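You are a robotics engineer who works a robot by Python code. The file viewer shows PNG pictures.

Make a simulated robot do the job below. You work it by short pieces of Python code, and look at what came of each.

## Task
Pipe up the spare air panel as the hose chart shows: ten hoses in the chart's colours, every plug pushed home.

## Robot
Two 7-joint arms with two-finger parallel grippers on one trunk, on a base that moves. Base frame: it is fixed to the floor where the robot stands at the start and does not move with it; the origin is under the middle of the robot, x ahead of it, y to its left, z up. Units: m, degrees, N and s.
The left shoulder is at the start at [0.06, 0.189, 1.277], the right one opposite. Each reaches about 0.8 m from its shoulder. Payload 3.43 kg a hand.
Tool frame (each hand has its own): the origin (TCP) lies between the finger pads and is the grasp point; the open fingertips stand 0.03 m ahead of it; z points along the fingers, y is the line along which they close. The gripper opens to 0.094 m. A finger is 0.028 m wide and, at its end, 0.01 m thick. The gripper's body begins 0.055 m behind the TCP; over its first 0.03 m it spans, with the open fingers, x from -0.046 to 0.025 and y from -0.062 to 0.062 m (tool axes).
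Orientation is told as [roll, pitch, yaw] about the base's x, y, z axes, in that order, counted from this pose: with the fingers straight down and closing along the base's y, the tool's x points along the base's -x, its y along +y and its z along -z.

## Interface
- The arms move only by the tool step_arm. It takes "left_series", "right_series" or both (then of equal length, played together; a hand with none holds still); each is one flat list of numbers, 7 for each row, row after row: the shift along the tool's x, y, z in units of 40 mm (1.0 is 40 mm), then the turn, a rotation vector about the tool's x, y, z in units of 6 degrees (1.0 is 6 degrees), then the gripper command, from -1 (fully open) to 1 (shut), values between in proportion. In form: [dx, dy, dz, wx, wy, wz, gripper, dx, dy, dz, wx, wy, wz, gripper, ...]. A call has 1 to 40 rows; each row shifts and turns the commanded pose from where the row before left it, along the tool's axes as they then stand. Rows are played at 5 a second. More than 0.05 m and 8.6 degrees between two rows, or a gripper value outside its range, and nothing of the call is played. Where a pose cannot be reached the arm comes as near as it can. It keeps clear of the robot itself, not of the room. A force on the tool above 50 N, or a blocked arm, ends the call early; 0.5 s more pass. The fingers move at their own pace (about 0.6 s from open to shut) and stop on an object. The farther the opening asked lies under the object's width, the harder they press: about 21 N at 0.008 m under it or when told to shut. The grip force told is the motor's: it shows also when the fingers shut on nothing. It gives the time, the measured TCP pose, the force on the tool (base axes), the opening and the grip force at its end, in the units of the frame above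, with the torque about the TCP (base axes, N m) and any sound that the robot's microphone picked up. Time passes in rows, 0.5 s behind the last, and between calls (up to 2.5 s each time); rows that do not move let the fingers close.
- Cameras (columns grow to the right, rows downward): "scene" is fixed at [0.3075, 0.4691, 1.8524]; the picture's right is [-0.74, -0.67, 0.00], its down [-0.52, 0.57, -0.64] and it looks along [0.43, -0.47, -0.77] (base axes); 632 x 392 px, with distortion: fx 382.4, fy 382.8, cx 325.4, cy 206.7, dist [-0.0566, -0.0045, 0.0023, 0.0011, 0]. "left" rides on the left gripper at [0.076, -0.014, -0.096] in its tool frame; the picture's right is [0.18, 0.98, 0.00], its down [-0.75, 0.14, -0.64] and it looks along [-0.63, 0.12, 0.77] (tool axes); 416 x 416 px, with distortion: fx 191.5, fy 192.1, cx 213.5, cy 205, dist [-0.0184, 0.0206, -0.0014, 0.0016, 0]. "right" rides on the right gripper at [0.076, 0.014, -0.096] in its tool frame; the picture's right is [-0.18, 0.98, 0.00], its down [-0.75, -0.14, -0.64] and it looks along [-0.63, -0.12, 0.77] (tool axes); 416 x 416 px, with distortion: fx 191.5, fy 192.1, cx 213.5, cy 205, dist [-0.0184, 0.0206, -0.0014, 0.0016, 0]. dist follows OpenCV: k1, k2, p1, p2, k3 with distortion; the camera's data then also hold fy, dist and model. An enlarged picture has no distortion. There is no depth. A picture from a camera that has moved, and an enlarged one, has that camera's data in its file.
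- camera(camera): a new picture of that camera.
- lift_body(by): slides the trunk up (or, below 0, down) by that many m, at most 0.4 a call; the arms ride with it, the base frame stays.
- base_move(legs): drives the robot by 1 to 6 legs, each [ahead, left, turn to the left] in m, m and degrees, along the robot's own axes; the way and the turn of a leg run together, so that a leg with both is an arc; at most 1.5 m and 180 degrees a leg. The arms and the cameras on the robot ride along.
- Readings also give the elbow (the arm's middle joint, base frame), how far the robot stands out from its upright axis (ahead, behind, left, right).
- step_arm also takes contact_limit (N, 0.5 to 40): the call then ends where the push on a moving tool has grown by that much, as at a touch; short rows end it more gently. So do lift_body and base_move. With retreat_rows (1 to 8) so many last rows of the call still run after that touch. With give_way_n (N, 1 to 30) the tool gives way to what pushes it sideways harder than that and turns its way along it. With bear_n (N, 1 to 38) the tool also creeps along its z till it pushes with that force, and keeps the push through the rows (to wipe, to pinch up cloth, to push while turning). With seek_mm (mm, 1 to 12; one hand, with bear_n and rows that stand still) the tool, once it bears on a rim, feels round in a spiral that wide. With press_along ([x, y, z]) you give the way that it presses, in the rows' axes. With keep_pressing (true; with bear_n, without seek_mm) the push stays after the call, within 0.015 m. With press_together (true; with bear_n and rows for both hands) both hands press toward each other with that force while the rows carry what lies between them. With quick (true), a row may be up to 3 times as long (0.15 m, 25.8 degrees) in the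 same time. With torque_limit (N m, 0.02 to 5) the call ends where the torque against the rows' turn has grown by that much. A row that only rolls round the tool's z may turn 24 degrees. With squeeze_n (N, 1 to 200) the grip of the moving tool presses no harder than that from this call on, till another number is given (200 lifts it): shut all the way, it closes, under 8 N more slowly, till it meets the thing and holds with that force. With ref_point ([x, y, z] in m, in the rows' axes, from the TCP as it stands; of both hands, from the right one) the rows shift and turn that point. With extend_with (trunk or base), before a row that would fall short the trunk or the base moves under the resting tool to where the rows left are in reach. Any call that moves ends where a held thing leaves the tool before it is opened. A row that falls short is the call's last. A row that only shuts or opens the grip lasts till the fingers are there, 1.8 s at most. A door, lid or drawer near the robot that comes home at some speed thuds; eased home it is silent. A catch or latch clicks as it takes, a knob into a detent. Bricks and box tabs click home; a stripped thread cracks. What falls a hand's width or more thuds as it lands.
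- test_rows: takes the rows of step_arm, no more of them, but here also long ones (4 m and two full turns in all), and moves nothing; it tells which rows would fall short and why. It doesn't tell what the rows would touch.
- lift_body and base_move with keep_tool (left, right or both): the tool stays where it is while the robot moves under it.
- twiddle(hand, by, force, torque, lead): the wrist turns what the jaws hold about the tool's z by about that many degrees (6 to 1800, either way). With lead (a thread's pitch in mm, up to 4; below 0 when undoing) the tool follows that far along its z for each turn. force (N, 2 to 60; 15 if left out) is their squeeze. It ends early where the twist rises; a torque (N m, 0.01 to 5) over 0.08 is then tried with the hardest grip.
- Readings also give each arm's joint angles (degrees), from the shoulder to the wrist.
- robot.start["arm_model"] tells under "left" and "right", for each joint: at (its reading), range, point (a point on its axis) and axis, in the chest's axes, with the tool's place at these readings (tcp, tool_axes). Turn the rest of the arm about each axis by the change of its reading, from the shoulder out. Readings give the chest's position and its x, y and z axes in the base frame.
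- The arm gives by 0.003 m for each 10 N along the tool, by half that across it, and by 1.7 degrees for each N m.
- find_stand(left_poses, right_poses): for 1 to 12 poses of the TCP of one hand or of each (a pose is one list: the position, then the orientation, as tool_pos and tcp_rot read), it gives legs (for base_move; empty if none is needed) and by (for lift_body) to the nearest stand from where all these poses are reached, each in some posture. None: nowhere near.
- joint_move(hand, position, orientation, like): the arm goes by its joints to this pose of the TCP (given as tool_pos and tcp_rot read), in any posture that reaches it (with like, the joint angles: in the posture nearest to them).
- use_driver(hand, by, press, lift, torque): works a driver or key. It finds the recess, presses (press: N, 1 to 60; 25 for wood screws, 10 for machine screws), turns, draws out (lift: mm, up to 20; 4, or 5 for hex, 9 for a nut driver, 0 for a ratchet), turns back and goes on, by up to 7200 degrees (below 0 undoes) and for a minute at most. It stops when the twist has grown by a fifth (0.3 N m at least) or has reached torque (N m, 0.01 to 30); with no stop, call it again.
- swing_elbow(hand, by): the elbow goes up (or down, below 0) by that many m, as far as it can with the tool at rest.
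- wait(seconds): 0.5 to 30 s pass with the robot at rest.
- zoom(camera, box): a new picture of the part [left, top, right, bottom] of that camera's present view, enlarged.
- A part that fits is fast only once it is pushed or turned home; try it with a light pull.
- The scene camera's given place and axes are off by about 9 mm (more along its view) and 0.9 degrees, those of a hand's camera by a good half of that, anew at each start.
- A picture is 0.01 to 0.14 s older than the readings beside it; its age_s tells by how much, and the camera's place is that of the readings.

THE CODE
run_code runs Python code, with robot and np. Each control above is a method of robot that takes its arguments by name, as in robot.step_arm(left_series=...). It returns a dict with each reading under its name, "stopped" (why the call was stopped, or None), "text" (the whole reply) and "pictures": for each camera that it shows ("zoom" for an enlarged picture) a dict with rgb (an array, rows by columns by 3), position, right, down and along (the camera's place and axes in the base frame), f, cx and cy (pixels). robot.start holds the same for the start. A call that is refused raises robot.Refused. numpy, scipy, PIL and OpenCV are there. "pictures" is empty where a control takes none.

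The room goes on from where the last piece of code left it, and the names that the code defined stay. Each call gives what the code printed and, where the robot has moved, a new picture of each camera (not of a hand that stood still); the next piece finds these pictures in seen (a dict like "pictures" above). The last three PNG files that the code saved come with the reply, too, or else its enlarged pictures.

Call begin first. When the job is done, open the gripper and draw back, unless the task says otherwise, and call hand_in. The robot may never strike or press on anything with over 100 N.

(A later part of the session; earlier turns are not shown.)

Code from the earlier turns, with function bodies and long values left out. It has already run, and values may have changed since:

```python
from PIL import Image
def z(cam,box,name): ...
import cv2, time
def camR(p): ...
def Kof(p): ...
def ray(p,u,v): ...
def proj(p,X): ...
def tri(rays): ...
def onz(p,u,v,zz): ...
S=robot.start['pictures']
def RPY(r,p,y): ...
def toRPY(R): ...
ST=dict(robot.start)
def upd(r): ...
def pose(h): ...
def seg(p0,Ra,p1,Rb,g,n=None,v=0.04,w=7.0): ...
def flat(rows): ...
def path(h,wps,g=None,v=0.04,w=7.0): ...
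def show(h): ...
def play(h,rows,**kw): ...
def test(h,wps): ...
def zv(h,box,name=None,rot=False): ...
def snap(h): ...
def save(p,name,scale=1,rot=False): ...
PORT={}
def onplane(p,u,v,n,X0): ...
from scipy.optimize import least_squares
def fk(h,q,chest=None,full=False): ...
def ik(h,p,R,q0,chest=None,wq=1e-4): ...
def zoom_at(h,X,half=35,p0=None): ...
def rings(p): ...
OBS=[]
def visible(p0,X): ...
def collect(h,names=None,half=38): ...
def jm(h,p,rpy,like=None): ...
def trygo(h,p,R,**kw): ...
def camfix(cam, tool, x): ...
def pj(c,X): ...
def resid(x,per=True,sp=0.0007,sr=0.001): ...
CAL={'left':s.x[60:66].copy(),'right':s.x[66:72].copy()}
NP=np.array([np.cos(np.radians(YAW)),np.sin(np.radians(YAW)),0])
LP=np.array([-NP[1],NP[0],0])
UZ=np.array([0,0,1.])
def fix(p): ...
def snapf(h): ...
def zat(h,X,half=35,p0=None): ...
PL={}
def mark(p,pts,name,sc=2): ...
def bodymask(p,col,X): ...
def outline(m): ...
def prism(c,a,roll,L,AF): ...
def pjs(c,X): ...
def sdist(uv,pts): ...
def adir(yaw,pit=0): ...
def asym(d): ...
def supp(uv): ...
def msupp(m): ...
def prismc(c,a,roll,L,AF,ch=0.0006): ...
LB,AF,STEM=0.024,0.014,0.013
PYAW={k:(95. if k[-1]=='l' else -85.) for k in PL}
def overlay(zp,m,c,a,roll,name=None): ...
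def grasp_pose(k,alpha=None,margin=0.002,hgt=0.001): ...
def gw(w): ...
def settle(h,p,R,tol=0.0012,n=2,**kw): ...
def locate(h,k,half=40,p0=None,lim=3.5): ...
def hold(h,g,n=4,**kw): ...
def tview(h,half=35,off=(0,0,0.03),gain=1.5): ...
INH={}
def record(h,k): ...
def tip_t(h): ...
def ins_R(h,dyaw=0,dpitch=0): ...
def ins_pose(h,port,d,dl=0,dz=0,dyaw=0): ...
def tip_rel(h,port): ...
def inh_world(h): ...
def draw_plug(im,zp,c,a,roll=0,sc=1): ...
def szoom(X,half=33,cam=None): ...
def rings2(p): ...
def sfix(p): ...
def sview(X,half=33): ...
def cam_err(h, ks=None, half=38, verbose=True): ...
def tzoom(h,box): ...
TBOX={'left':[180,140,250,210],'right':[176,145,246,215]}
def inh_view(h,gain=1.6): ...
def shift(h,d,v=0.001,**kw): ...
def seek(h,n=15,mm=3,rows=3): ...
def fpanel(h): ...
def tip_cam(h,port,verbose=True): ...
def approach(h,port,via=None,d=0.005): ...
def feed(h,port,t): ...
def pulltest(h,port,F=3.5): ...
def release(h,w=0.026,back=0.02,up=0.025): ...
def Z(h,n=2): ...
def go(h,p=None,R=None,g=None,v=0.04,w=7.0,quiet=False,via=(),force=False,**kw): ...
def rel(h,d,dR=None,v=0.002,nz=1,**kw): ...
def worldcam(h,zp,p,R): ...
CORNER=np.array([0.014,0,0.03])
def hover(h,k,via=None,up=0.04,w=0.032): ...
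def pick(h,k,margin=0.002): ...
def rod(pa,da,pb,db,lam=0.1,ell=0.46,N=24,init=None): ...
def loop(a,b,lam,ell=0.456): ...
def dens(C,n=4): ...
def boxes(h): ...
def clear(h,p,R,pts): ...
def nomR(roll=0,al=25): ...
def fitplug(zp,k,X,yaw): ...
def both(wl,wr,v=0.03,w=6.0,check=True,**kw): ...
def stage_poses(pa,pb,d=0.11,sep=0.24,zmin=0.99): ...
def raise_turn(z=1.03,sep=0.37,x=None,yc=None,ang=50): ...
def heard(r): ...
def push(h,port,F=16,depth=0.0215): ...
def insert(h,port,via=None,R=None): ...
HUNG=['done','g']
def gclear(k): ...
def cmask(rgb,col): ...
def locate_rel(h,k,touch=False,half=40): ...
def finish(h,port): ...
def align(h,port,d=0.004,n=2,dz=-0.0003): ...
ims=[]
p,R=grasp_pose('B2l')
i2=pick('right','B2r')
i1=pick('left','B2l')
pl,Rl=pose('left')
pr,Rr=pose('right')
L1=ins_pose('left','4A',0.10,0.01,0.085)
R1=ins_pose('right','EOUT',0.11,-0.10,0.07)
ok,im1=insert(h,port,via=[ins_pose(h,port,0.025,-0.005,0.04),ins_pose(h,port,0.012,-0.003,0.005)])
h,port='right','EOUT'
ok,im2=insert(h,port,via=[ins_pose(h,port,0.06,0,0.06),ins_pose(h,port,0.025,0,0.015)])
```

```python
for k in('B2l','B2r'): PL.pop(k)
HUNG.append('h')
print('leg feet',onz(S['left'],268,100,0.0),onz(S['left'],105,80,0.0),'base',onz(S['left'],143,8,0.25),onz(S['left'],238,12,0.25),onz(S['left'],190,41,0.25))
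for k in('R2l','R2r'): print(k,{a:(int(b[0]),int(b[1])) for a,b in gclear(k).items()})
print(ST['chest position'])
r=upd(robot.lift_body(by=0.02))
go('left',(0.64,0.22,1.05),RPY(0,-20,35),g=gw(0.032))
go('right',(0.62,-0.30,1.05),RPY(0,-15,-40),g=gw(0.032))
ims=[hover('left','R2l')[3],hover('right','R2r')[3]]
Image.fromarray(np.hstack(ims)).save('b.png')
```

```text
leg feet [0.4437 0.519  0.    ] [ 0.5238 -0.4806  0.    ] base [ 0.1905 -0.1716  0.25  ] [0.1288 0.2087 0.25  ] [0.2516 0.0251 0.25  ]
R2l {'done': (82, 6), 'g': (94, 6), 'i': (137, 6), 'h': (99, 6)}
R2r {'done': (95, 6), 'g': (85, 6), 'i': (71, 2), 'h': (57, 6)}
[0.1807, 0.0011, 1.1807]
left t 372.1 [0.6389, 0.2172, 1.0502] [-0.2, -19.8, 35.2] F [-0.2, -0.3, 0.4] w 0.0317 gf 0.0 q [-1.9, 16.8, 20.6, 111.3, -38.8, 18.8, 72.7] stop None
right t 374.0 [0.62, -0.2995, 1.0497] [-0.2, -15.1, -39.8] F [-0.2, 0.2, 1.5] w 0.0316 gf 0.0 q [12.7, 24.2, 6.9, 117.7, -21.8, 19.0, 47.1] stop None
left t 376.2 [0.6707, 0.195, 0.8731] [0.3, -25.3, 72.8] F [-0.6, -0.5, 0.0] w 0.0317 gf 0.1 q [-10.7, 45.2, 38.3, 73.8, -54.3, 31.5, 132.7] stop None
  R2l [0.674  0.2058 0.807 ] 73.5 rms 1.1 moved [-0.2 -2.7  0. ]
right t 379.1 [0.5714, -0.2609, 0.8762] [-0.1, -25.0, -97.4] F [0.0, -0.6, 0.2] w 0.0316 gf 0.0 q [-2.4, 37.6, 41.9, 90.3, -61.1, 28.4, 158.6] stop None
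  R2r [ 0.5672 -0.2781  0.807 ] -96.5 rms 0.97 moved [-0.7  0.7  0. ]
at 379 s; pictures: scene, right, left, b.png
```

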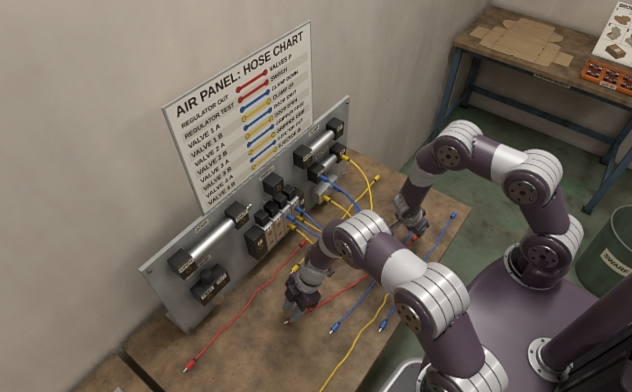

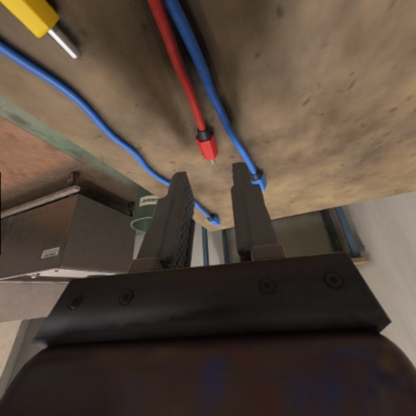

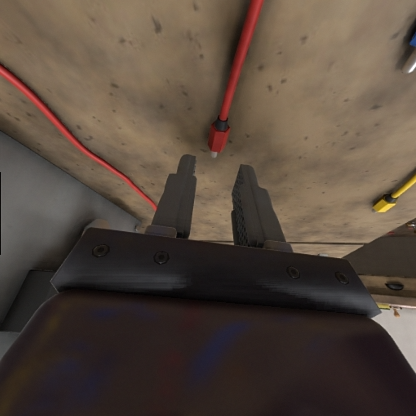

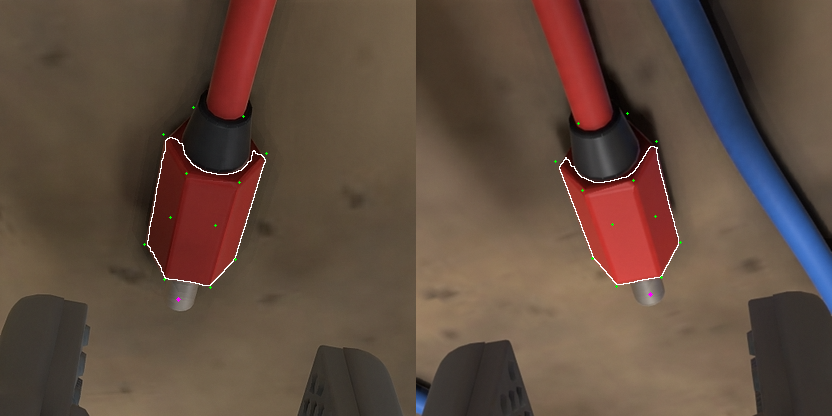

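```python
h,k='right','R2r'
p,R=grasp_pose(k);a=adir(np.radians(PYAW[k]))
go(h,p+a*0.042+UZ*0.04,R,g=gw(0.014),v=0.02)
go(h,p+a*0.042+UZ*0.004,R,v=0.012)
r=rel(h,-UZ*0.008,v=0.001,nz=0,contact_limit=2.5);pp,RR=pose(h);print(pp+RR@CORNER)
rel(h,UZ*0.0007,nz=0)
play(h,[[0,0,0,0,0,0,gw(w)] for w in np.linspace(0.02,0.068,8)]+[[0,0,0,0,0,0,gw(0.068)]]*2)
hold(h,gw(0.028),3)
rel(h,UZ*0.04,v=0.015)
e,_,_,im=hover(h,k,via=[],w=0.028)
Image.fromarray(im).save('a.png')
```

```text
right t 380.2 [0.5627, -0.3071, 0.8736] [-0.1, -25.1, -96.4] F [0.4, -0.1, -0.4] w 0.0137 gf 0.1 q [5.4, 37.4, 44.7, 89.2, -71.5, 26.6, 160.6] stop None
right t 381.3 [0.5658, -0.3043, 0.8376] [0.3, -24.8, -96.5] F [0.2, 0.4, 0.5] w 0.0137 gf 0.1 q [5.1, 42.9, 47.7, 82.3, -74.2, 25.9, 164.1] stop None
STOPPED stopped in row 8 (right hand): the force on the tool changed by as much as was asked; the commanded pose now lies on the row's line, as far along as the tool got
[ 0.5653 -0.3034  0.8008]
right t 390.5 [0.5684, -0.2632, 0.8743] [0.0, -25.1, -96.4] F [0.5, 0.3, 0.4] w 0.0281 gf 0.1 q [-2.2, 33.0, 48.2, 87.1, -59.9, 29.1, 155.9] stop None
  R2r [ 0.5668 -0.2796  0.807 ] -100.1 rms 0.7 moved [-0.4 -1.5  0. ]
at 391 s; pictures: scene, right, a.png
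```

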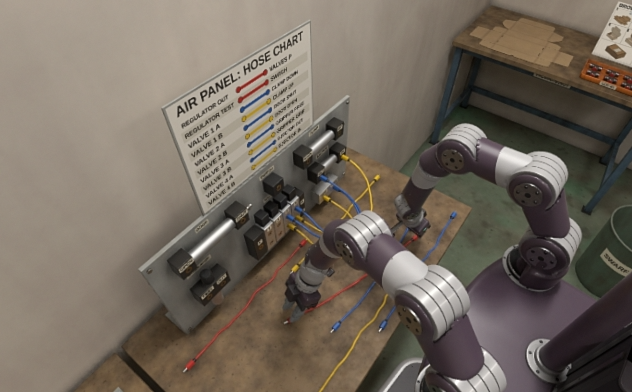

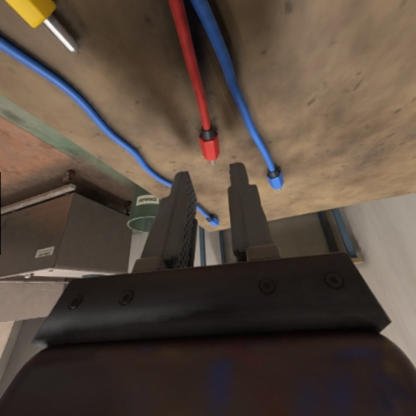

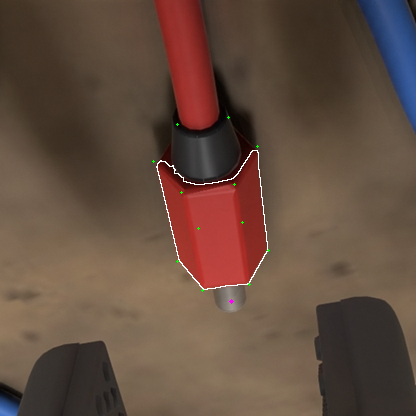

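```python
i2=pick('right','R2r');Image.fromarray(i2).save('a.png')
i1=pick('left','R2l')
Image.fromarray(np.vstack([i1,i2])).save('a.png')
pl,Rl=pose('left');pr,Rr=pose('right')
both([(pl+[-0.002,-0.002,0.03],None)],[(pr+[0,0.002,0.03],None)],v=0.012)
raise_turn(z=1.06,x=0.60,yc=0.0)
```

```text
STOPPED stopped in row 8 (right hand): the force on the tool changed by as much as was asked; the commanded pose now lies on the row's line, as far along as the tool got
  R2r [ 0.5672 -0.2792  0.807 ] -101.5 rms 1.17 moved [0.5 0.4 0. ]
  corner z 0.7995 axial err -0.9 lat 0.1 yaw -1.2
STOPPED stopped in row 6 (right hand): the force on the tool changed by as much as was asked; the commanded pose now lies on the row's line, as far along as the tool got
  R2r [ 0.5669 -0.2768  0.807 ] -101.5 rms 0.84 moved [-0.3  2.3  0. ]
  corner z 0.7997 axial err -0.1 lat -0.0 yaw -0.2
  in hand right [-0.0027  0.      0.0303] [-0.9056  0.      0.4242] width 0.0147 grip 20.8
STOPPED stopped in row 9 (left hand): the force on the tool changed by as much as was asked; the commanded pose now lies on the row's line, as far along as the tool got
  R2l [0.6736 0.2063 0.807 ] 71.7 rms 0.62 moved [-0.4  0.5  0. ]
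  corner z 0.7999 axial err -0.1 lat 0.1 yaw -1.6
  in hand left [-0.0027  0.0006  0.0303] [-0.9063  0.      0.4226] width 0.0148 grip 21.0
left t 404.1 [0.6674, 0.1893, 0.8625] [0.1, -25.0, 73.3] F [-0.8, -0.5, 0.1] w 0.0148 gf 21.6 q [-11.6, 45.2, 39.4, 73.0, -53.6, 31.6, 133.5] stop None
right t 404.1 [0.5721, -0.2607, 0.8609] [0.0, -25.1, -101.3] F [0.7, -0.1, 0.0] w 0.0147 gf 20.5 q [-2.2, 36.3, 47.7, 83.6, -55.1, 30.4, 155.9] stop None
left t 407.8 [0.5825, 0.1818, 1.0618] [0.2, -25.4, 55.4] F [0.8, 0.5, 0.0] w 0.0148 gf 20.9 q [-15.0, 1.6, 36.5, 109.8, -48.2, 32.7, 111.9] stop None
right t 407.8 [0.6153, -0.1847, 1.0621] [-0.4, -25.2, -44.2] F [0.9, 0.1, -0.2] w 0.0147 gf 21.2 q [-11.9, 6.8, 31.2, 109.1, -50.3, 27.6, 100.3] stop None
at 408 s; pictures: scene, right, left, a.png
```

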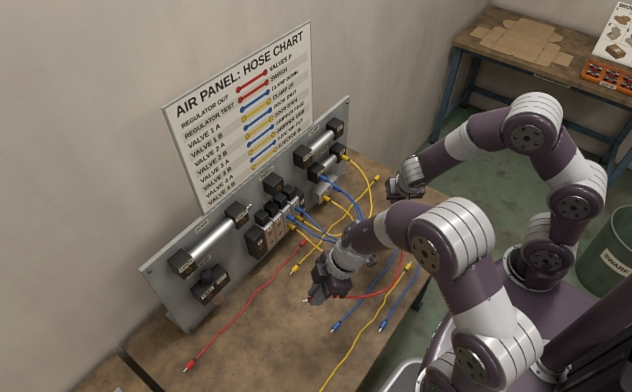

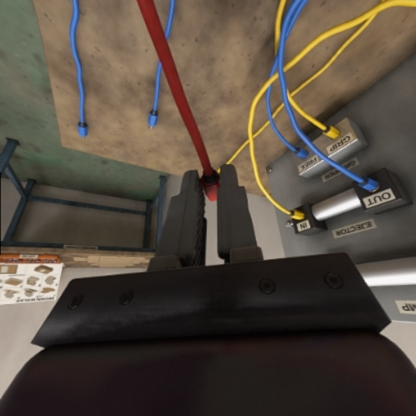

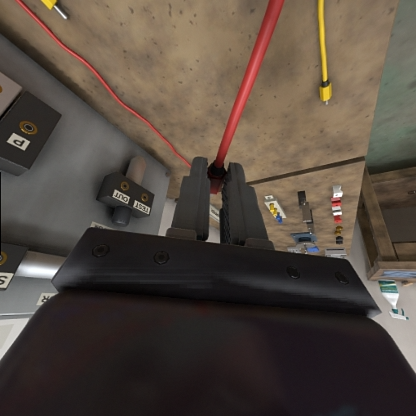

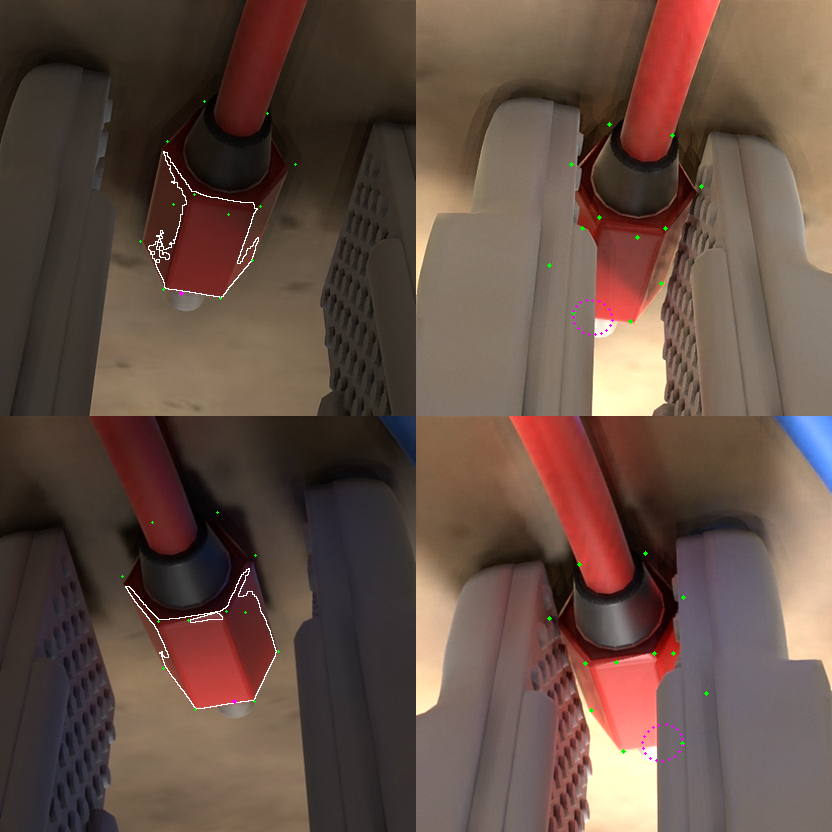

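```python
r=upd(robot.base_move(legs=[[-0.015,0.18,0]]));print(r['stopped'],ST['robot x, y, heading'])
r=upd(robot.lift_body(by=-0.05))
L1=ins_pose('left','ROUT',0.10,0.08,0.08);R1=ins_pose('right','P',0.11,0.0,0.09)
both([L1],[R1])
Image.fromarray(np.hstack([inh_view('left'),inh_view('right')])).save('a.png')
```

```text
None [0.1683, 0.1788, 0.4]
left t 413.9 [0.693, 0.3589, 1.0466] [-0.4, -25.2, 5.4] F [0.2, -0.9, 0.1] w 0.0148 gf 20.8 q [-2.6, 21.2, 11.3, 105.2, -10.1, 17.4, 16.7] stop None
right t 413.9 [0.7025, 0.1286, 1.0502] [0.1, -25.2, 5.5] F [-0.2, 0.1, -0.3] w 0.0147 gf 21.2 q [-18.2, 25.2, 10.4, 97.7, -14.3, 22.5, 24.9] stop None
at 414 s; pictures: scene, right, left, a.png
```

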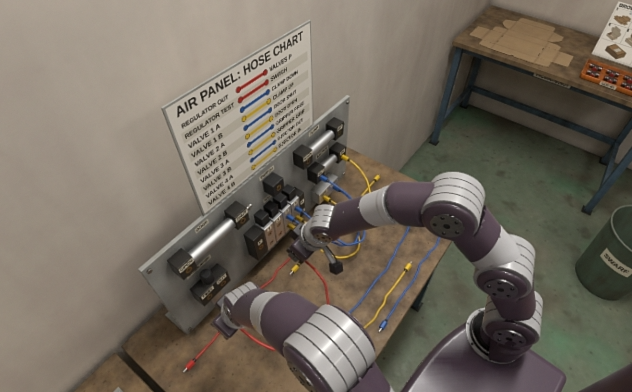

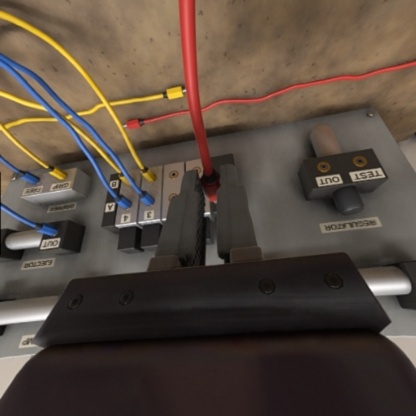

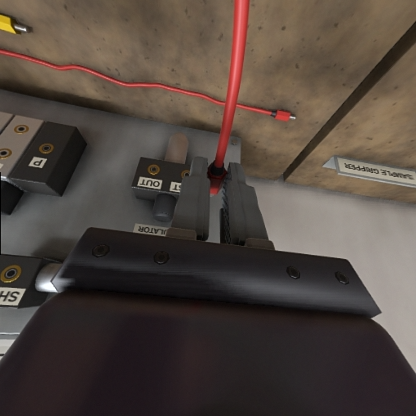

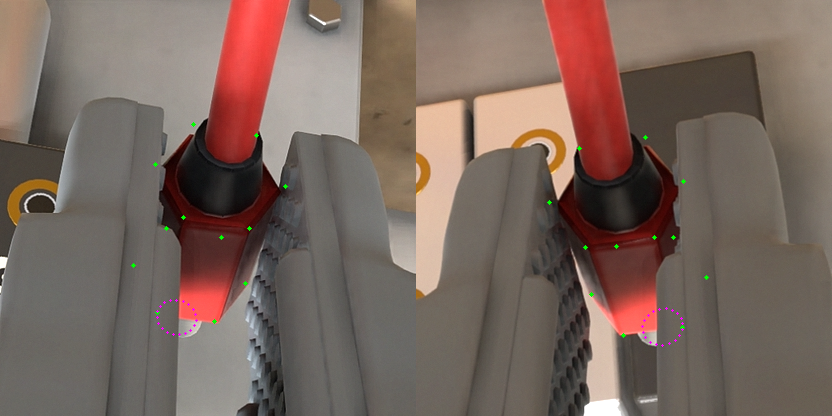

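```python
INH['left']['c'][1]=0.0009;INH['left']['a'][1]=0.025
h,port='right','P'
ok,im1=insert(h,port)
Image.fromarray(im1).save('a.png')
assert ok
release(h,0.024)
go(h,pose(h)[0]-NP*0.10+UZ*0.12-LP*0.14,None,via=[(pose(h)[0]-NP*0.04+UZ*0.08,None)])
h,port='left','ROUT'
ok,im2=insert(h,port)
Image.fromarray(np.vstack([im1,im2])).save('a.png')
if ok: release(h,0.024);go(h,pose(h)[0]-NP*0.08+UZ*0.08+LP*0.06,None)
```

```text
right t 420.1 [0.8069, 0.1378, 0.9627] [0.1, -25.2, 5.5] F [1.0, -0.2, -0.8] w 0.0147 gf 20.7 q [-15.6, 52.9, 6.3, 70.2, -9.9, 26.0, 18.2] stop None
 tip [-5.8 -0.   1.2] rings 2
 tip [-3.6  0.4 -0.2] rings 3
STOPPED stopped in row 8 (right hand): the force on the tool changed by as much as was asked; the commanded pose now lies on the row's line, as far along as the tool got
 fed [ 1.7  0.5 -0.3] F [-1.8  1.4  0.1] [0.1, -25.2, 5.6]
STOPPED stopped in row 15 (right hand): the force on the tool changed by as much as was asked; the commanded pose now lies on the row's line, as far along as the tool got
 pushed [12.4 -0.8 -1.9] F [-4.3 -1.4  2. ] [0.1, -24.1, 5.4] ['heard: snap'] w 0.0147
 pull test: F 5.8 depth 12.4 -> 12.2
P OK
right t 431.8 [0.8057, 0.1377, 0.986] [-0.1, -24.6, 5.5] F [-0.5, -0.4, -0.5] w 0.0238 gf 0.0 q [-15.6, 50.7, 5.5, 70.1, -9.0, 29.6, 17.3] stop None
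right t 433.9 [0.7162, -0.009, 1.1033] [0.0, -24.8, 5.4] F [0.3, -0.3, -0.5] w 0.0238 gf 0.1 q [1.1, 20.2, 8.7, 96.3, 5.3, 30.1, -10.3] stop None
left t 440.6 [0.7924, 0.287, 0.9679] [-0.2, -25.1, 5.9] F [0.2, 1.2, -0.1] w 0.0148 gf 21.4 q [-10.6, 46.9, 9.0, 77.3, -16.9, 23.3, 30.3] stop None
 tip [-6.4 -0.9  1.6] rings 0
 tip [-5.5 -0.8  0.9] rings 0
 tip [-4.2 -0.2 -0.9] rings 0
STOPPED stopped in row 7 (left hand): the force on the tool changed by as much as was asked; the commanded pose now lies on the row's line, as far along as the tool got
 fed [-0.1 -0.1 -2.1] F [-1.5 -0.5  1.6] [-0.2, -24.7, 5.8]
STOPPED stopped in row 19 (left hand): the force on the tool changed by as much as was asked; the commanded pose now lies on the row's line, as far along as the tool got
 pushed [12.   0.4 -1.2] F [-4.6  2.7  1.3] [0.2, -24.3, 5.6] ['heard: snap'] w 0.0148
 pull test: F 5.8 depth 12.0 -> 11.9
ROUT OK
left t 453.5 [0.7898, 0.2873, 0.9887] [0.2, -25.1, 5.2] F [-0.6, 0.9, 0.2] w 0.0238 gf 0.0 q [-10.9, 44.4, 8.6, 78.0, -16.4, 25.5, 29.4] stop None
left t 455.1 [0.7064, 0.3378, 1.0683] [0.2, -25.0, 5.2] F [0.4, -0.2, -0.1] w 0.0238 gf 0.0 q [-5.7, 21.2, 11.1, 99.7, -12.2, 23.7, 20.9] stop None
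at 455 s; pictures: scene, right, left, a.png
```

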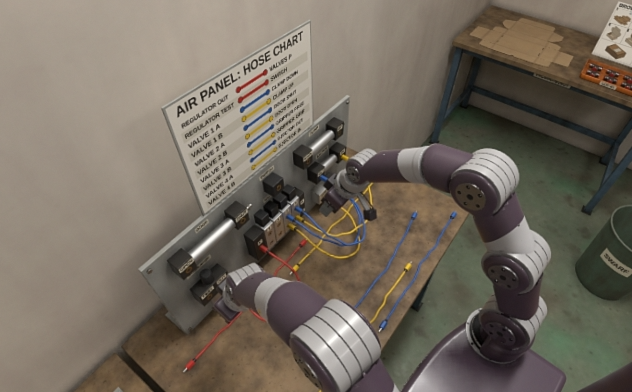

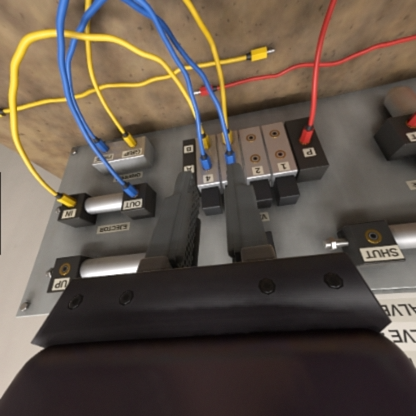

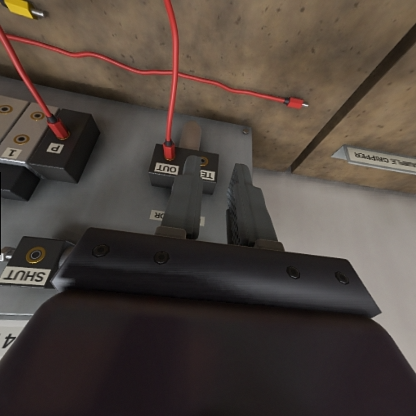

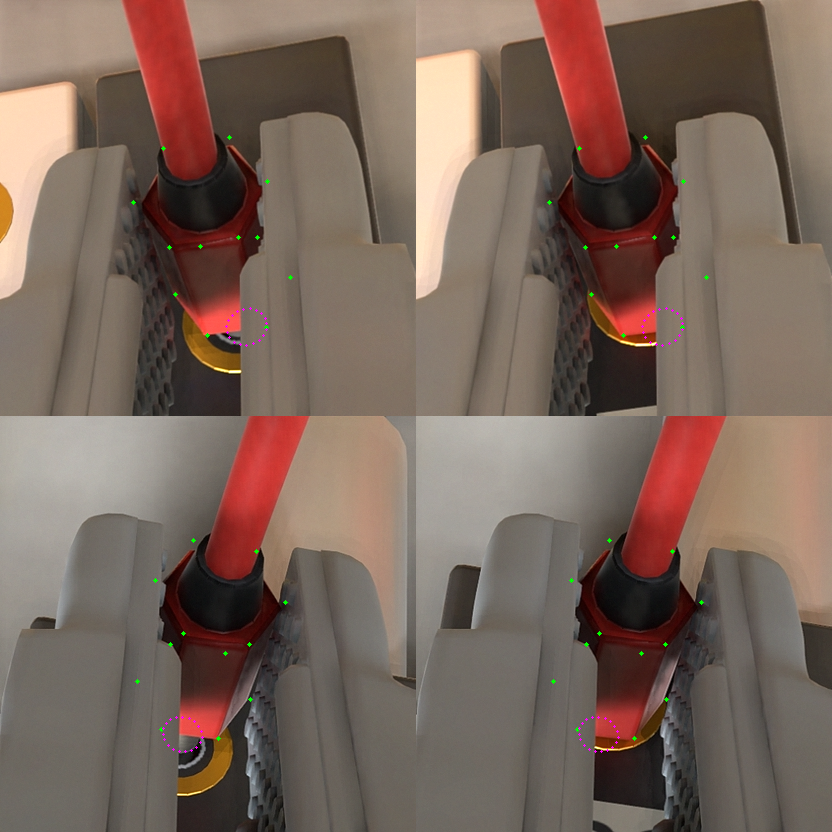

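```python
for k in('R2l','R2r'): PL.pop(k)
HUNG.append('a')
both([((0.58,0.36,1.08),RPY(0,-10,20))],[((0.60,-0.06,1.10),RPY(0,-10,-20))])
r=upd(robot.base_move(legs=[[-0.05,-0.12,0]]));print(r['stopped'],ST['robot x, y, heading'],ST['chest position'])
hold('left',gw(0.032),2);hold('right',gw(0.032),2)
PL['Y4l']=np.array([0.474,0.313,0.807]);PL['Y4r']=np.array([0.524,-0.17,0.807])
go('left',(0.46,0.28,0.99),RPY(0,-10,50));go('right',(0.50,-0.16,0.99),RPY(0,-10,-40))
ims=[locate('left','Y4l')[1],locate('right','Y4r')[1]]
Image.fromarray(np.hstack(ims)).save('b.png')
```

```text
left t 456.9 [0.5762, 0.361, 1.0819] [0.0, -10.0, 20.2] F [-0.6, 0.6, -0.8] w 0.0238 gf 0.1 q [-3.5, 5.8, 11.9, 115.5, -6.3, 37.7, 28.2] stop None
right t 456.9 [0.5981, -0.0601, 1.0984] [0.2, -10.5, -19.9] F [-0.2, 0.6, 0.5] w 0.0238 gf 0.0 q [6.3, 8.2, 10.3, 110.0, -3.7, 41.3, 16.5] stop None
None [0.1183, 0.0568, -0.2] [0.1165, 0.0606, 1.1461]
left t 462.0 [0.4599, 0.278, 0.9895] [0.0, -9.8, 50.1] F [-0.4, -0.6, -0.3] w 0.0317 gf 0.0 q [0.7, 3.3, 26.8, 126.0, -23.5, 18.9, 71.2] stop None
right t 463.2 [0.5, -0.1592, 0.9886] [0.1, -10.1, -39.9] F [1.1, -0.6, 0.8] w 0.0317 gf 0.0 q [1.5, 9.2, 24.1, 119.7, -18.5, 19.9, 55.5] stop None
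Y4l [0.4753 0.3286 0.807 ] 95.0 rms 0.6 moved [ 1.3 15.6  0. ]
Y4r [ 0.5201 -0.1652  0.807 ] -84.3 rms 0.99 moved [-3.9  4.8  0. ]
at 463 s; pictures: scene, right, left, b.png
```

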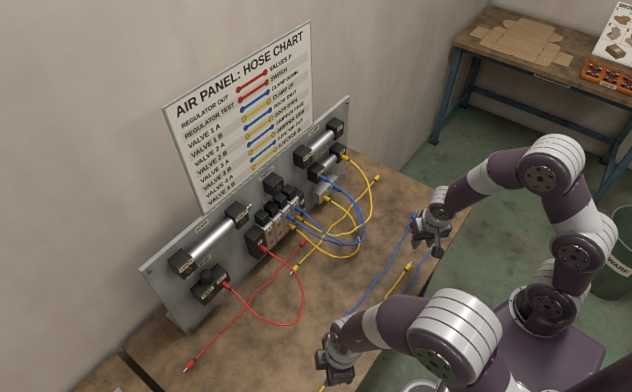

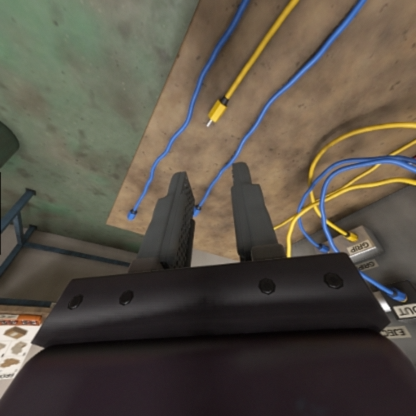

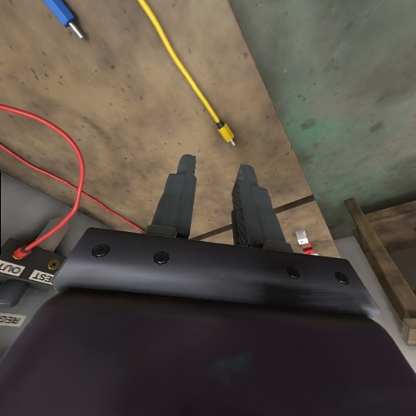

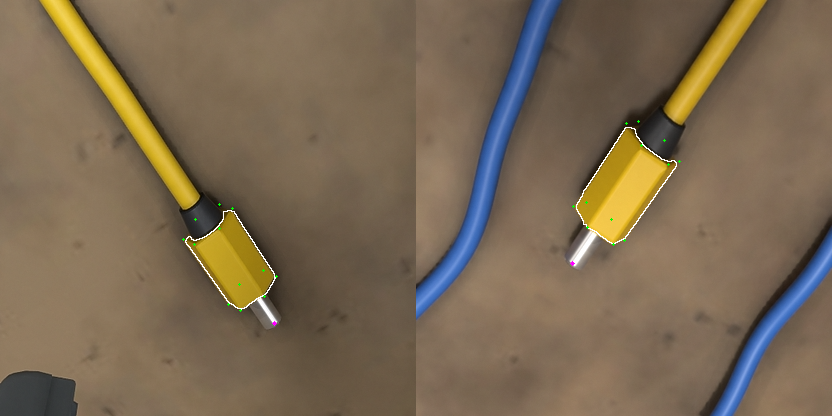

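```python
ims=[hover('left','Y4l')[3],hover('right','Y4r',w=0.026)[3]]
Image.fromarray(np.hstack(ims)).save('b.png')
i2=pick('right','Y4r');Image.fromarray(i2).save('a.png')
i1=pick('left','Y4l')
Image.fromarray(np.vstack([i1,i2])).save('a.png')
```

```text
left t 465.6 [0.4747, 0.3129, 0.8746] [-0.2, -24.8, 95.1] F [0.4, 0.3, 0.3] w 0.0317 gf 0.2 q [-4.1, 15.1, 57.6, 92.4, -54.9, 30.6, 150.7] stop None
  Y4l [0.4756 0.3288 0.807 ] 95.0 rms 1.1 moved [0.4 0.2 0. ]
right t 468.6 [0.5181, -0.151, 0.8769] [0.0, -24.9, -84.4] F [-0.2, 0.0, -1.3] w 0.0257 gf 0.1 q [-10.7, 21.5, 50.7, 89.4, -52.6, 31.9, 143.8] stop None
  Y4r [ 0.5211 -0.1656  0.807 ] -85.1 rms 1.16 moved [ 0.9 -0.5  0. ]
STOPPED stopped in row 6 (right hand): the force on the tool changed by as much as was asked; the commanded pose now lies on the row's line, as far along as the tool got
  Y4r [ 0.5222 -0.164   0.807 ] -85.9 rms 1.14 moved [1.1 1.6 0. ]
  corner z 0.8 axial err -0.5 lat 0.2 yaw -0.9
  in hand right [-0.0024  0.      0.0301] [-0.9063  0.      0.4227] width 0.0147 grip 21.1
STOPPED stopped in row 7 (left hand): the force on the tool changed by as much as was asked; the commanded pose now lies on the row's line, as far along as the tool got
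  Y4l [0.4763 0.3287 0.807 ] 96.3 rms 1.3 moved [ 0.7 -0.1  0. ]
  corner z 0.7995 axial err -0.1 lat -0.0 yaw 1.3
  in hand left [-0.0026  0.0006  0.0303] [-0.9056  0.      0.4242] width 0.0147 grip 21.0
at 477 s; pictures: scene, right, left, b.png, a.png
```

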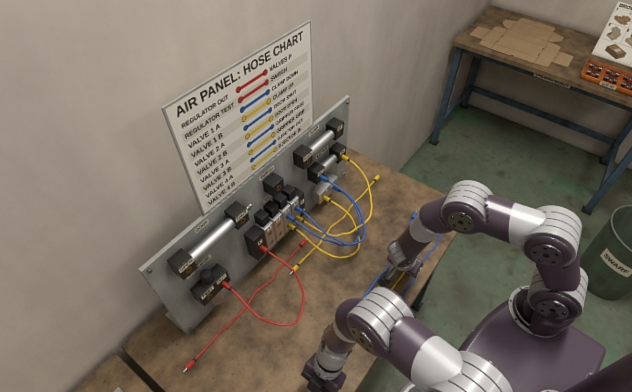

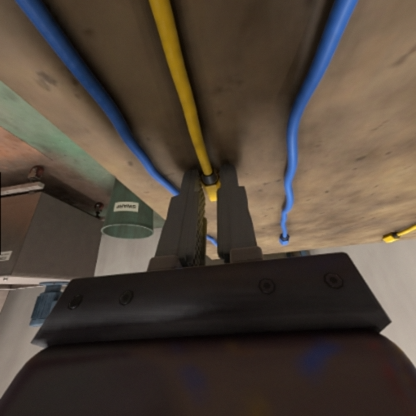

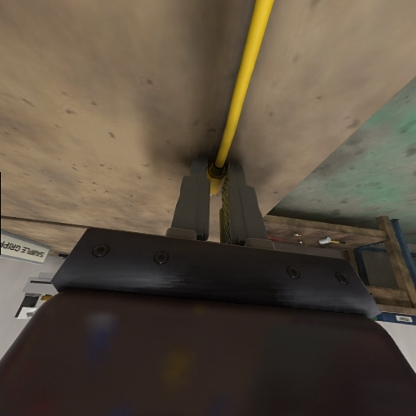

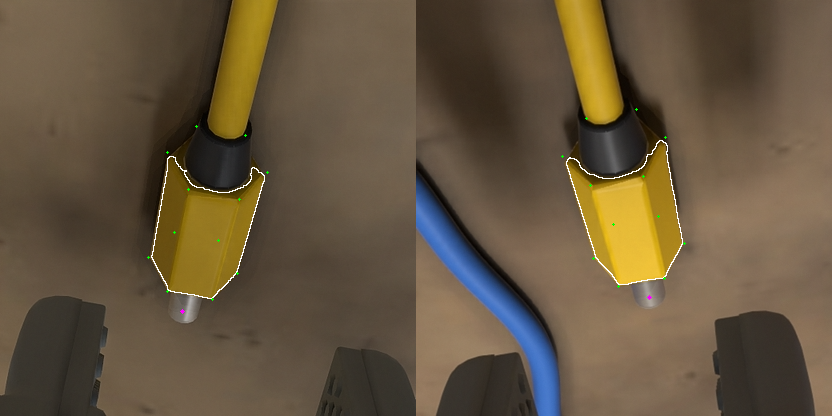

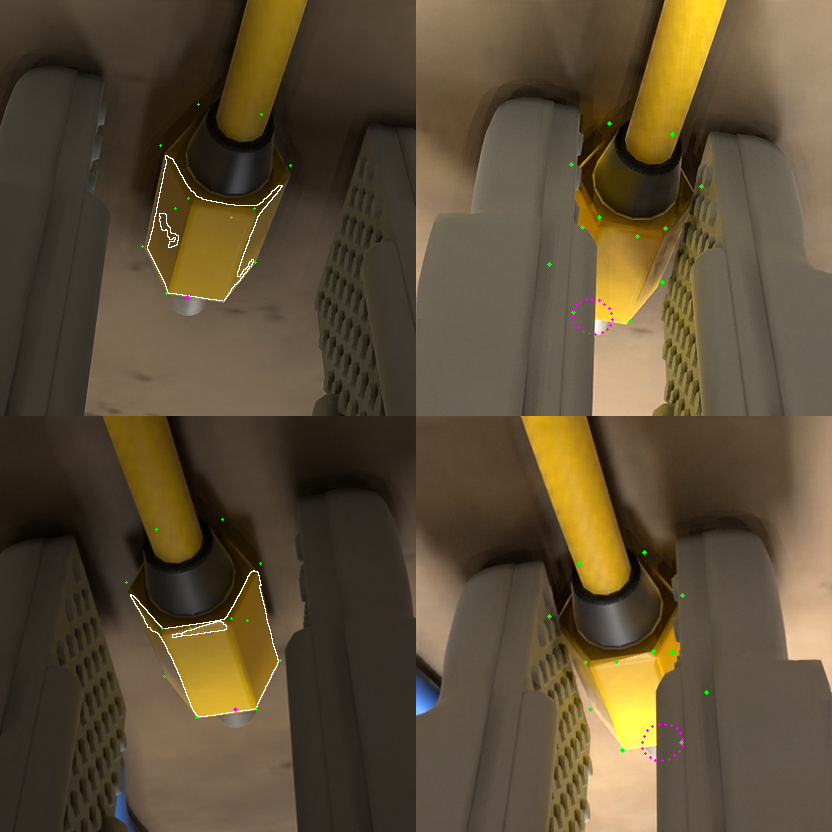

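```python
pl,Rl=pose('left');pr,Rr=pose('right')
both([(pl+[0,-0.002,0.03],None)],[(pr+[0,0.002,0.03],None)],v=0.012)
raise_turn(z=1.06,x=0.55,yc=0.07)
r=upd(robot.base_move(legs=[[0.05,0.11,0]]));print(r['stopped'],ST['robot x, y, heading'],ST['chest position'])
L1=ins_pose('left','OPEN',0.10,-0.03,-0.04);R1=ins_pose('right','2B',0.10,0.0,0.13)
both([L1],[R1])
Image.fromarray(np.hstack([inh_view('left'),inh_view('right')])).save('a.png')
```

```text
left t 478.3 [0.4757, 0.3129, 0.864] [0.1, -25.1, 95.0] F [0.5, 0.1, -0.7] w 0.0147 gf 20.7 q [-4.4, 16.5, 59.3, 90.0, -55.3, 30.4, 151.5] stop None
right t 478.3 [0.5182, -0.147, 0.8648] [-0.3, -25.0, -84.9] F [-0.3, 0.3, 0.4] w 0.0147 gf 21.3 q [-11.3, 23.3, 52.2, 86.9, -52.5, 31.9, 145.0] stop None
left t 481.6 [0.5328, 0.2555, 1.0604] [0.1, -25.1, 55.5] F [0.0, -0.4, -0.1] w 0.0147 gf 20.5 q [-12.2, -2.8, 34.4, 105.7, -38.4, 39.1, 97.1] stop None
right t 481.6 [0.5679, -0.1131, 1.0594] [0.2, -25.1, -44.4] F [0.6, 0.3, 0.5] w 0.0147 gf 21.0 q [-12.9, 2.7, 31.2, 102.4, -38.0, 35.4, 87.2] stop None
None [0.1659, 0.1693, 0.2] [0.1657, 0.1715, 1.1461]
left t 486.2 [0.6953, 0.3149, 1.0867] [-0.1, -25.3, 5.2] F [0.9, -0.3, -0.8] w 0.0147 gf 20.5 q [-8.1, 12.9, 20.6, 95.2, -12.3, 27.0, 22.8] stop None
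right t 486.2 [0.7221, 0.0469, 1.0651] [0.0, -24.9, 5.4] F [-0.2, -0.1, -1.8] w 0.0147 gf 20.9 q [-7.7, 20.8, 17.6, 91.2, -2.5, 25.5, 4.4] stop None
at 486 s; pictures: scene, right, left, a.png
```

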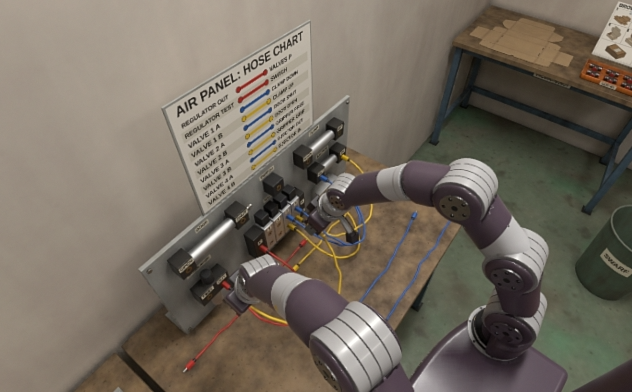

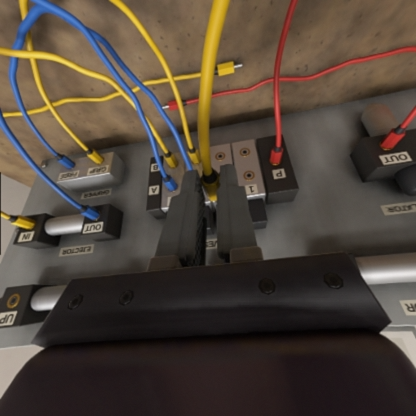

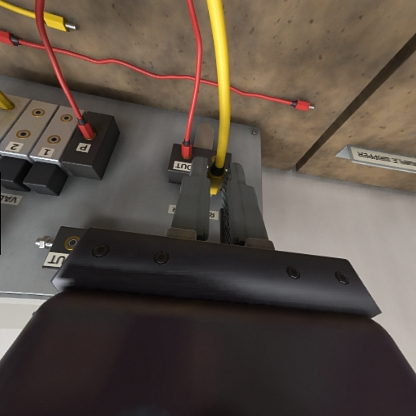

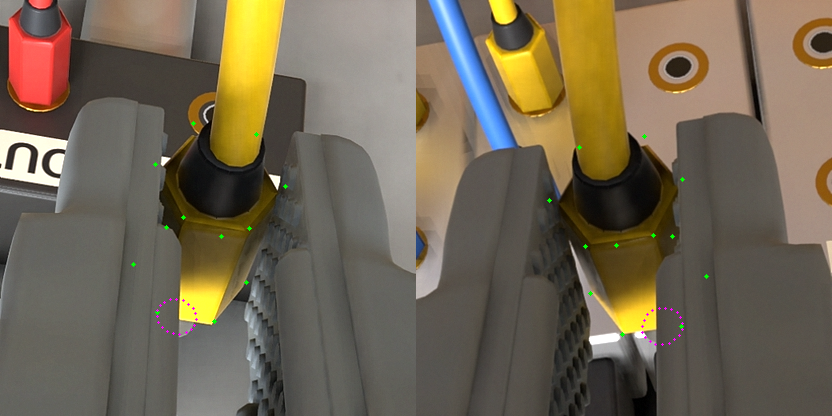

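```python
h,port='right','2B'
ok,im1=insert(h,port,via=[ins_pose(h,port,0.024,0.012,0.075),ins_pose(h,port,0.012,0.007,0.005)])
Image.fromarray(im1).save('a.png')
assert ok
release(h,0.023,back=0.008,up=0.04)
go(h,pose(h)[0]-NP*0.10+UZ*0.14-LP*0.10,None,via=[(pose(h)[0]-NP*0.025+UZ*0.07,None)])
r=upd(robot.lift_body(by=0.03))
h,port='left','OPEN'
ok,im2=insert(h,port,via=[ins_pose(h,port,0.035,0,0.0)])
Image.fromarray(np.vstack([im1,im2])).save('a.png')
if ok: release(h,0.024);go(h,pose(h)[0]-NP*0.10+UZ*0.03+LP*0.06,None)
```

```text
right t 493.8 [0.8164, 0.0527, 0.9368] [-0.2, -25.3, 5.4] F [0.2, -0.1, -0.1] w 0.0147 gf 21.1 q [-7.0, 50.6, 15.5, 66.2, -2.5, 22.3, 3.9] stop None
 tip [-5.2 -2.2  1. ] rings 2
 tip [-3.9  0.5  0.7] rings 2
 tip [-4.  -0.4  0.8] rings 2
STOPPED stopped in row 8 (right hand): the force on the tool changed by as much as was asked; the commanded pose now lies on the row's line, as far along as the tool got
 fed [ 1.2 -0.4  0.1] F [ 0.5 -1.9 -1. ] [-0.3, -25.4, 5.3]
STOPPED stopped in row 17 (right hand): the force on the tool changed by as much as was asked; the commanded pose now lies on the row's line, as far along as the tool got
 pushed [11.2 -0.2 -0.9] F [-5.9 -2.3  3.6] [-0.5, -24.5, 5.4] ['heard: snap'] w 0.0147
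 pull test: F 5.4 depth 11.2 -> 11.1
2B OK
right t 504.9 [0.8246, 0.0567, 0.9764] [-0.1, -25.0, 5.7] F [-0.5, 0.5, -0.9] w 0.0227 gf 0.0 q [-7.2, 48.9, 12.9, 64.4, -1.7, 28.8, 3.1] stop None
right t 506.7 [0.7338, -0.0499, 1.1149] [0.0, -25.0, 5.6] F [0.5, 0.9, 0.9] w 0.0227 gf 0.1 q [5.8, 19.4, 14.6, 86.3, 8.2, 35.3, -16.9] stop None
left t 512.5 [0.7851, 0.3562, 1.1289] [-0.1, -25.2, 5.3] F [-0.4, -1.5, -0.3] w 0.0147 gf 20.9 q [-1.5, 30.5, 12.3, 73.4, -4.5, 38.7, 9.5] stop None
 tip [-7.4  2.8  3.3] rings 0
 tip [-4.6  0.7  0.3] rings 0
STOPPED stopped in row 4 (left hand): the force on the tool changed by as much as was asked; the commanded pose now lies on the row's line, as far along as the tool got
 fed [-1.5 -1.   0.3] F [ 0.2  0.1 -0.2] [-0.1, -25.2, 5.3]
OPEN NOT OK
at 515 s; pictures: scene, right, left, a.png
```

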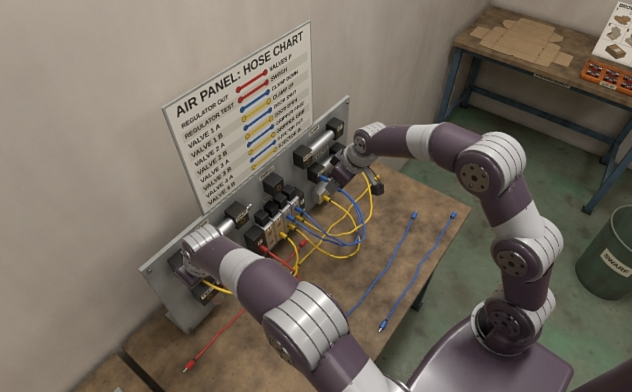

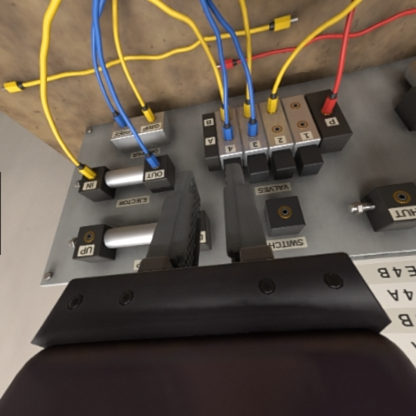

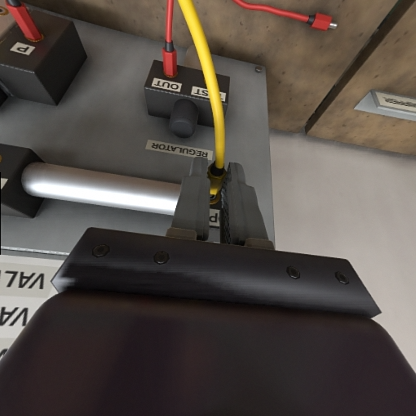

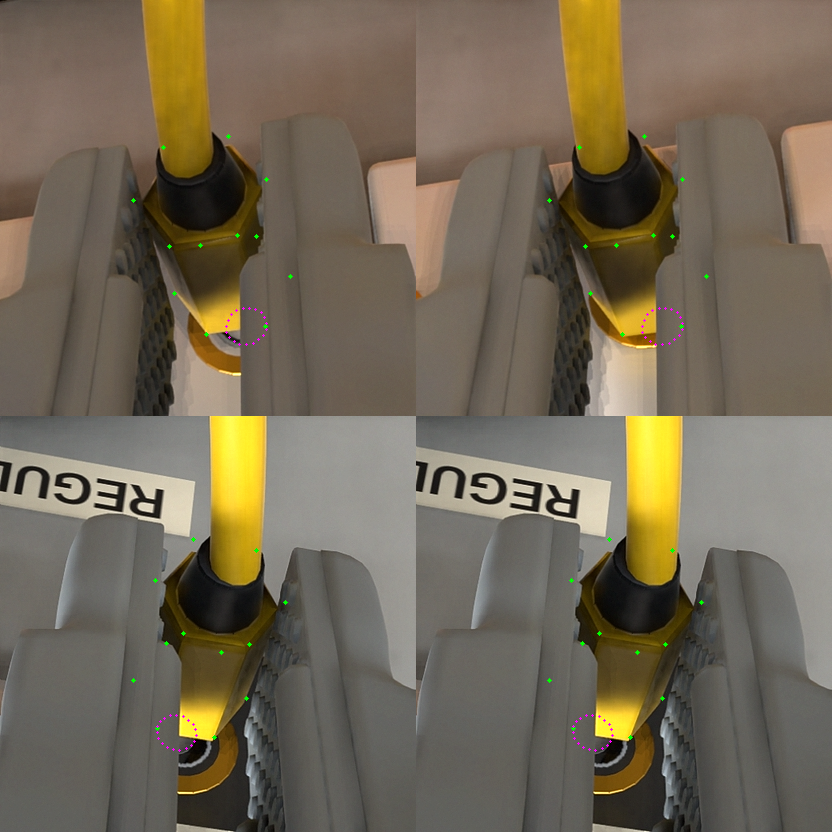

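```python
rr=[]
for o in OBS:
    c=camfix(o['cam'],o['tool'],CAL[o['h']]);uv,dep=pj(c,PORT[o['k']]);rr.append(max(o['ab'])/2*dep/c['f'])
print(np.percentile(rr,[10,25,50]))
RRING=0.0088
def ring_rel(h,port,draw=False):
    p,R=pose(h);zp=worldcam(h,zv(h,TBOX[h]),p,R)
    hsv=cv2.cvtColor(zp['rgb'],cv2.COLOR_RGB2HSV)
    m=((hsv[...,0]>=11)&(hsv[...,0]<=30)&(hsv[...,1]>150)&(hsv[...,2]>45)).astype(np.uint8)
    c,a=p+R@INH[h]['c'],R@INH[h]['a']
    hull=cv2.convexHull(pjs(zp,prism(c,a,0,LB+0.002,AF+0.002)).astype(np.int32));ex=np.zeros_like(m);cv2.fillPoly(ex,[hull],1)
    m[ex>0]=0;m=cv2.morphologyEx(m,cv2.MORPH_OPEN,np.ones((3,3),np.uint8))
    yy,xx=np.nonzero(m)
    if len(xx)<100: return None
    d=np.c_[(xx-zp['cx'])/zp['f'],(yy-zp['cy'])/zp['f'],np.ones(len(xx))]@camR(zp).T
    X=zp['position']+d*(((PORT[port]-zp['position'])@NP)/(d@NP))[:,None]-PORT[port]
    Q=np.c_[X@LP,X[:,2]];Q=Q[np.hypot(*Q.T)<0.0135]
    if len(Q)<100: return None
    c0=np.zeros(2)
    for it in range(3):
        D=Q-c0;ang=np.arctan2(D[:,1],D[:,0]);r=np.hypot(*D.T);B=[]
        for b in np.arange(-np.pi,np.pi,0.08):
            s=(ang>=b)&(ang<b+0.08)
            if s.sum()>4 and r[s].max()-r[s].min()>0.0015: B.append(Q[s][np.argmax(r[s])])
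        if len(B)<8: return None
        B=np.array(B);s=least_squares(lambda c:(np.hypot(*(B-c).T)-RRING)/0.00015,c0,x_scale=.001,loss='cauchy');c0=s.x
    t=tip_rel(h,port)/1000;t[1:]-=c0
    if draw:
        im=zp['rgb'].copy();th=np.linspace(0,6.28,40)
        for u,v in pjs(zp,PORT[port]+np.outer(c0[0]+RRING*np.cos(th),LP)+np.outer(c0[1]+RRING*np.sin(th),UZ)): cv2.circle(im,(int(round(u)),int(round(v))),1,(0,255,0),-1)
        Image.fromarray(cv2.resize(im,None,fx=2,fy=2)).save('b.png')
    return t,len(B),np.median(np.abs(s.fun))*0.15
print(ring_rel(h,port,True),tip_rel(h,port))
```

```text
[0.0082 0.0084 0.0086]
(array([-0.0015, -0.0011, -0.0003]), 23, np.float64(0.10747092758972566)) [-1.5432 -0.9989  0.2622]
at 515 s; pictures: b.png
```

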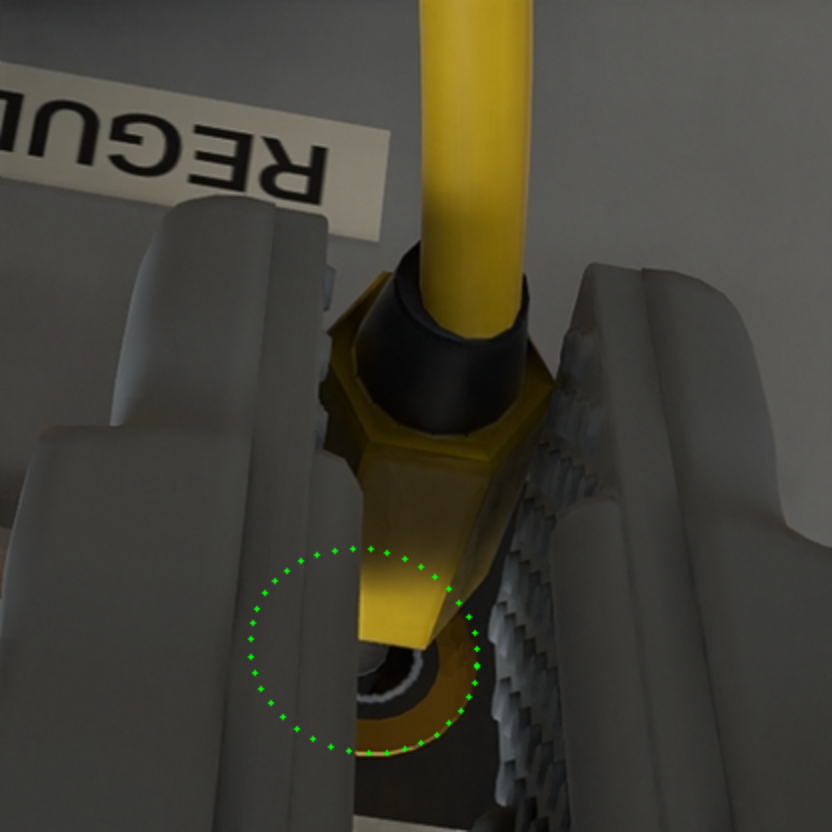

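```python
RRING=0.0083
INH['left']['c'][1]=0.0003
print(ring_rel(h,port))
def align(h,port,d=0.0025,n=3,dz=0.0):
    for i in range(n+1):
        rr_=ring_rel(h,port)
        if rr_ is not None and rr_[1]>=12 and rr_[2]<0.2: t=rr_[0];nr='own %d %.2f'%rr_[1:];good=True
        else:
            t,nr=tip_cam(h,port,False);good=nr>0
            if nr==0: t=(t+tip_rel(h,port)/1000)/2
        e=np.array([-d,0,dz])-t
        print(' tip',(t*1000).round(1),'rings',nr)
        tol=0.0006 if good else 0.001
        if (abs(e[1])<tol and abs(e[2])<tol) or i==n: return t
        e*=0.8 if good else 0.6
        rel(h,NP*e[0]+LP*e[1]+UZ*e[2],v=0.005,nz=1)
rel(h,-NP*0.0015)
ok,im2=finish(h,port)
Image.fromarray(im2).save('a.png')
if ok: release(h,0.024);go(h,pose(h)[0]-NP*0.10+UZ*0.03+LP*0.06,None)
```

```text
(array([-0.0015, -0.0018, -0.0007]), 26, np.float64(0.06714504008841025))
 tip [-4.2 -2.2 -0.7] rings own 28 0.03
 tip [-0.8 -0.3 -0.2] rings own 19 0.04
STOPPED stopped in row 5 (left hand): the force on the tool changed by as much as was asked; the commanded pose now lies on the row's line, as far along as the tool got
 fed [ 2.3 -0.5 -0. ] F [ 0.3  0.3 -1.1] [0.0, -24.9, 5.3]
STOPPED stopped in row 16 (left hand): the force on the tool changed by as much as was asked; the commanded pose now lies on the row's line, as far along as the tool got
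 pushed [11.1 -1.3  0.8] F [-8.4  1.4  2.8] [0.0, -24.3, 5.5] ['heard: snap'] w 0.0147
 pull test: F 5.1 depth 11.1 -> 10.6
OPEN OK
left t 526.8 [0.7823, 0.3553, 1.1485] [-0.2, -25.3, 5.5] F [0.7, 0.2, 0.6] w 0.0238 gf 0.1 q [-1.7, 29.2, 11.2, 72.8, -4.4, 41.5, 9.6] stop None
left t 528.3 [0.6782, 0.4038, 1.1811] [-0.2, -25.3, 5.4] F [0.3, -0.1, -0.1] w 0.0238 gf 0.1 q [5.5, 6.6, 16.3, 95.4, 0.3, 36.2, -0.5] stop None
at 528 s; pictures: scene, left, a.png
```

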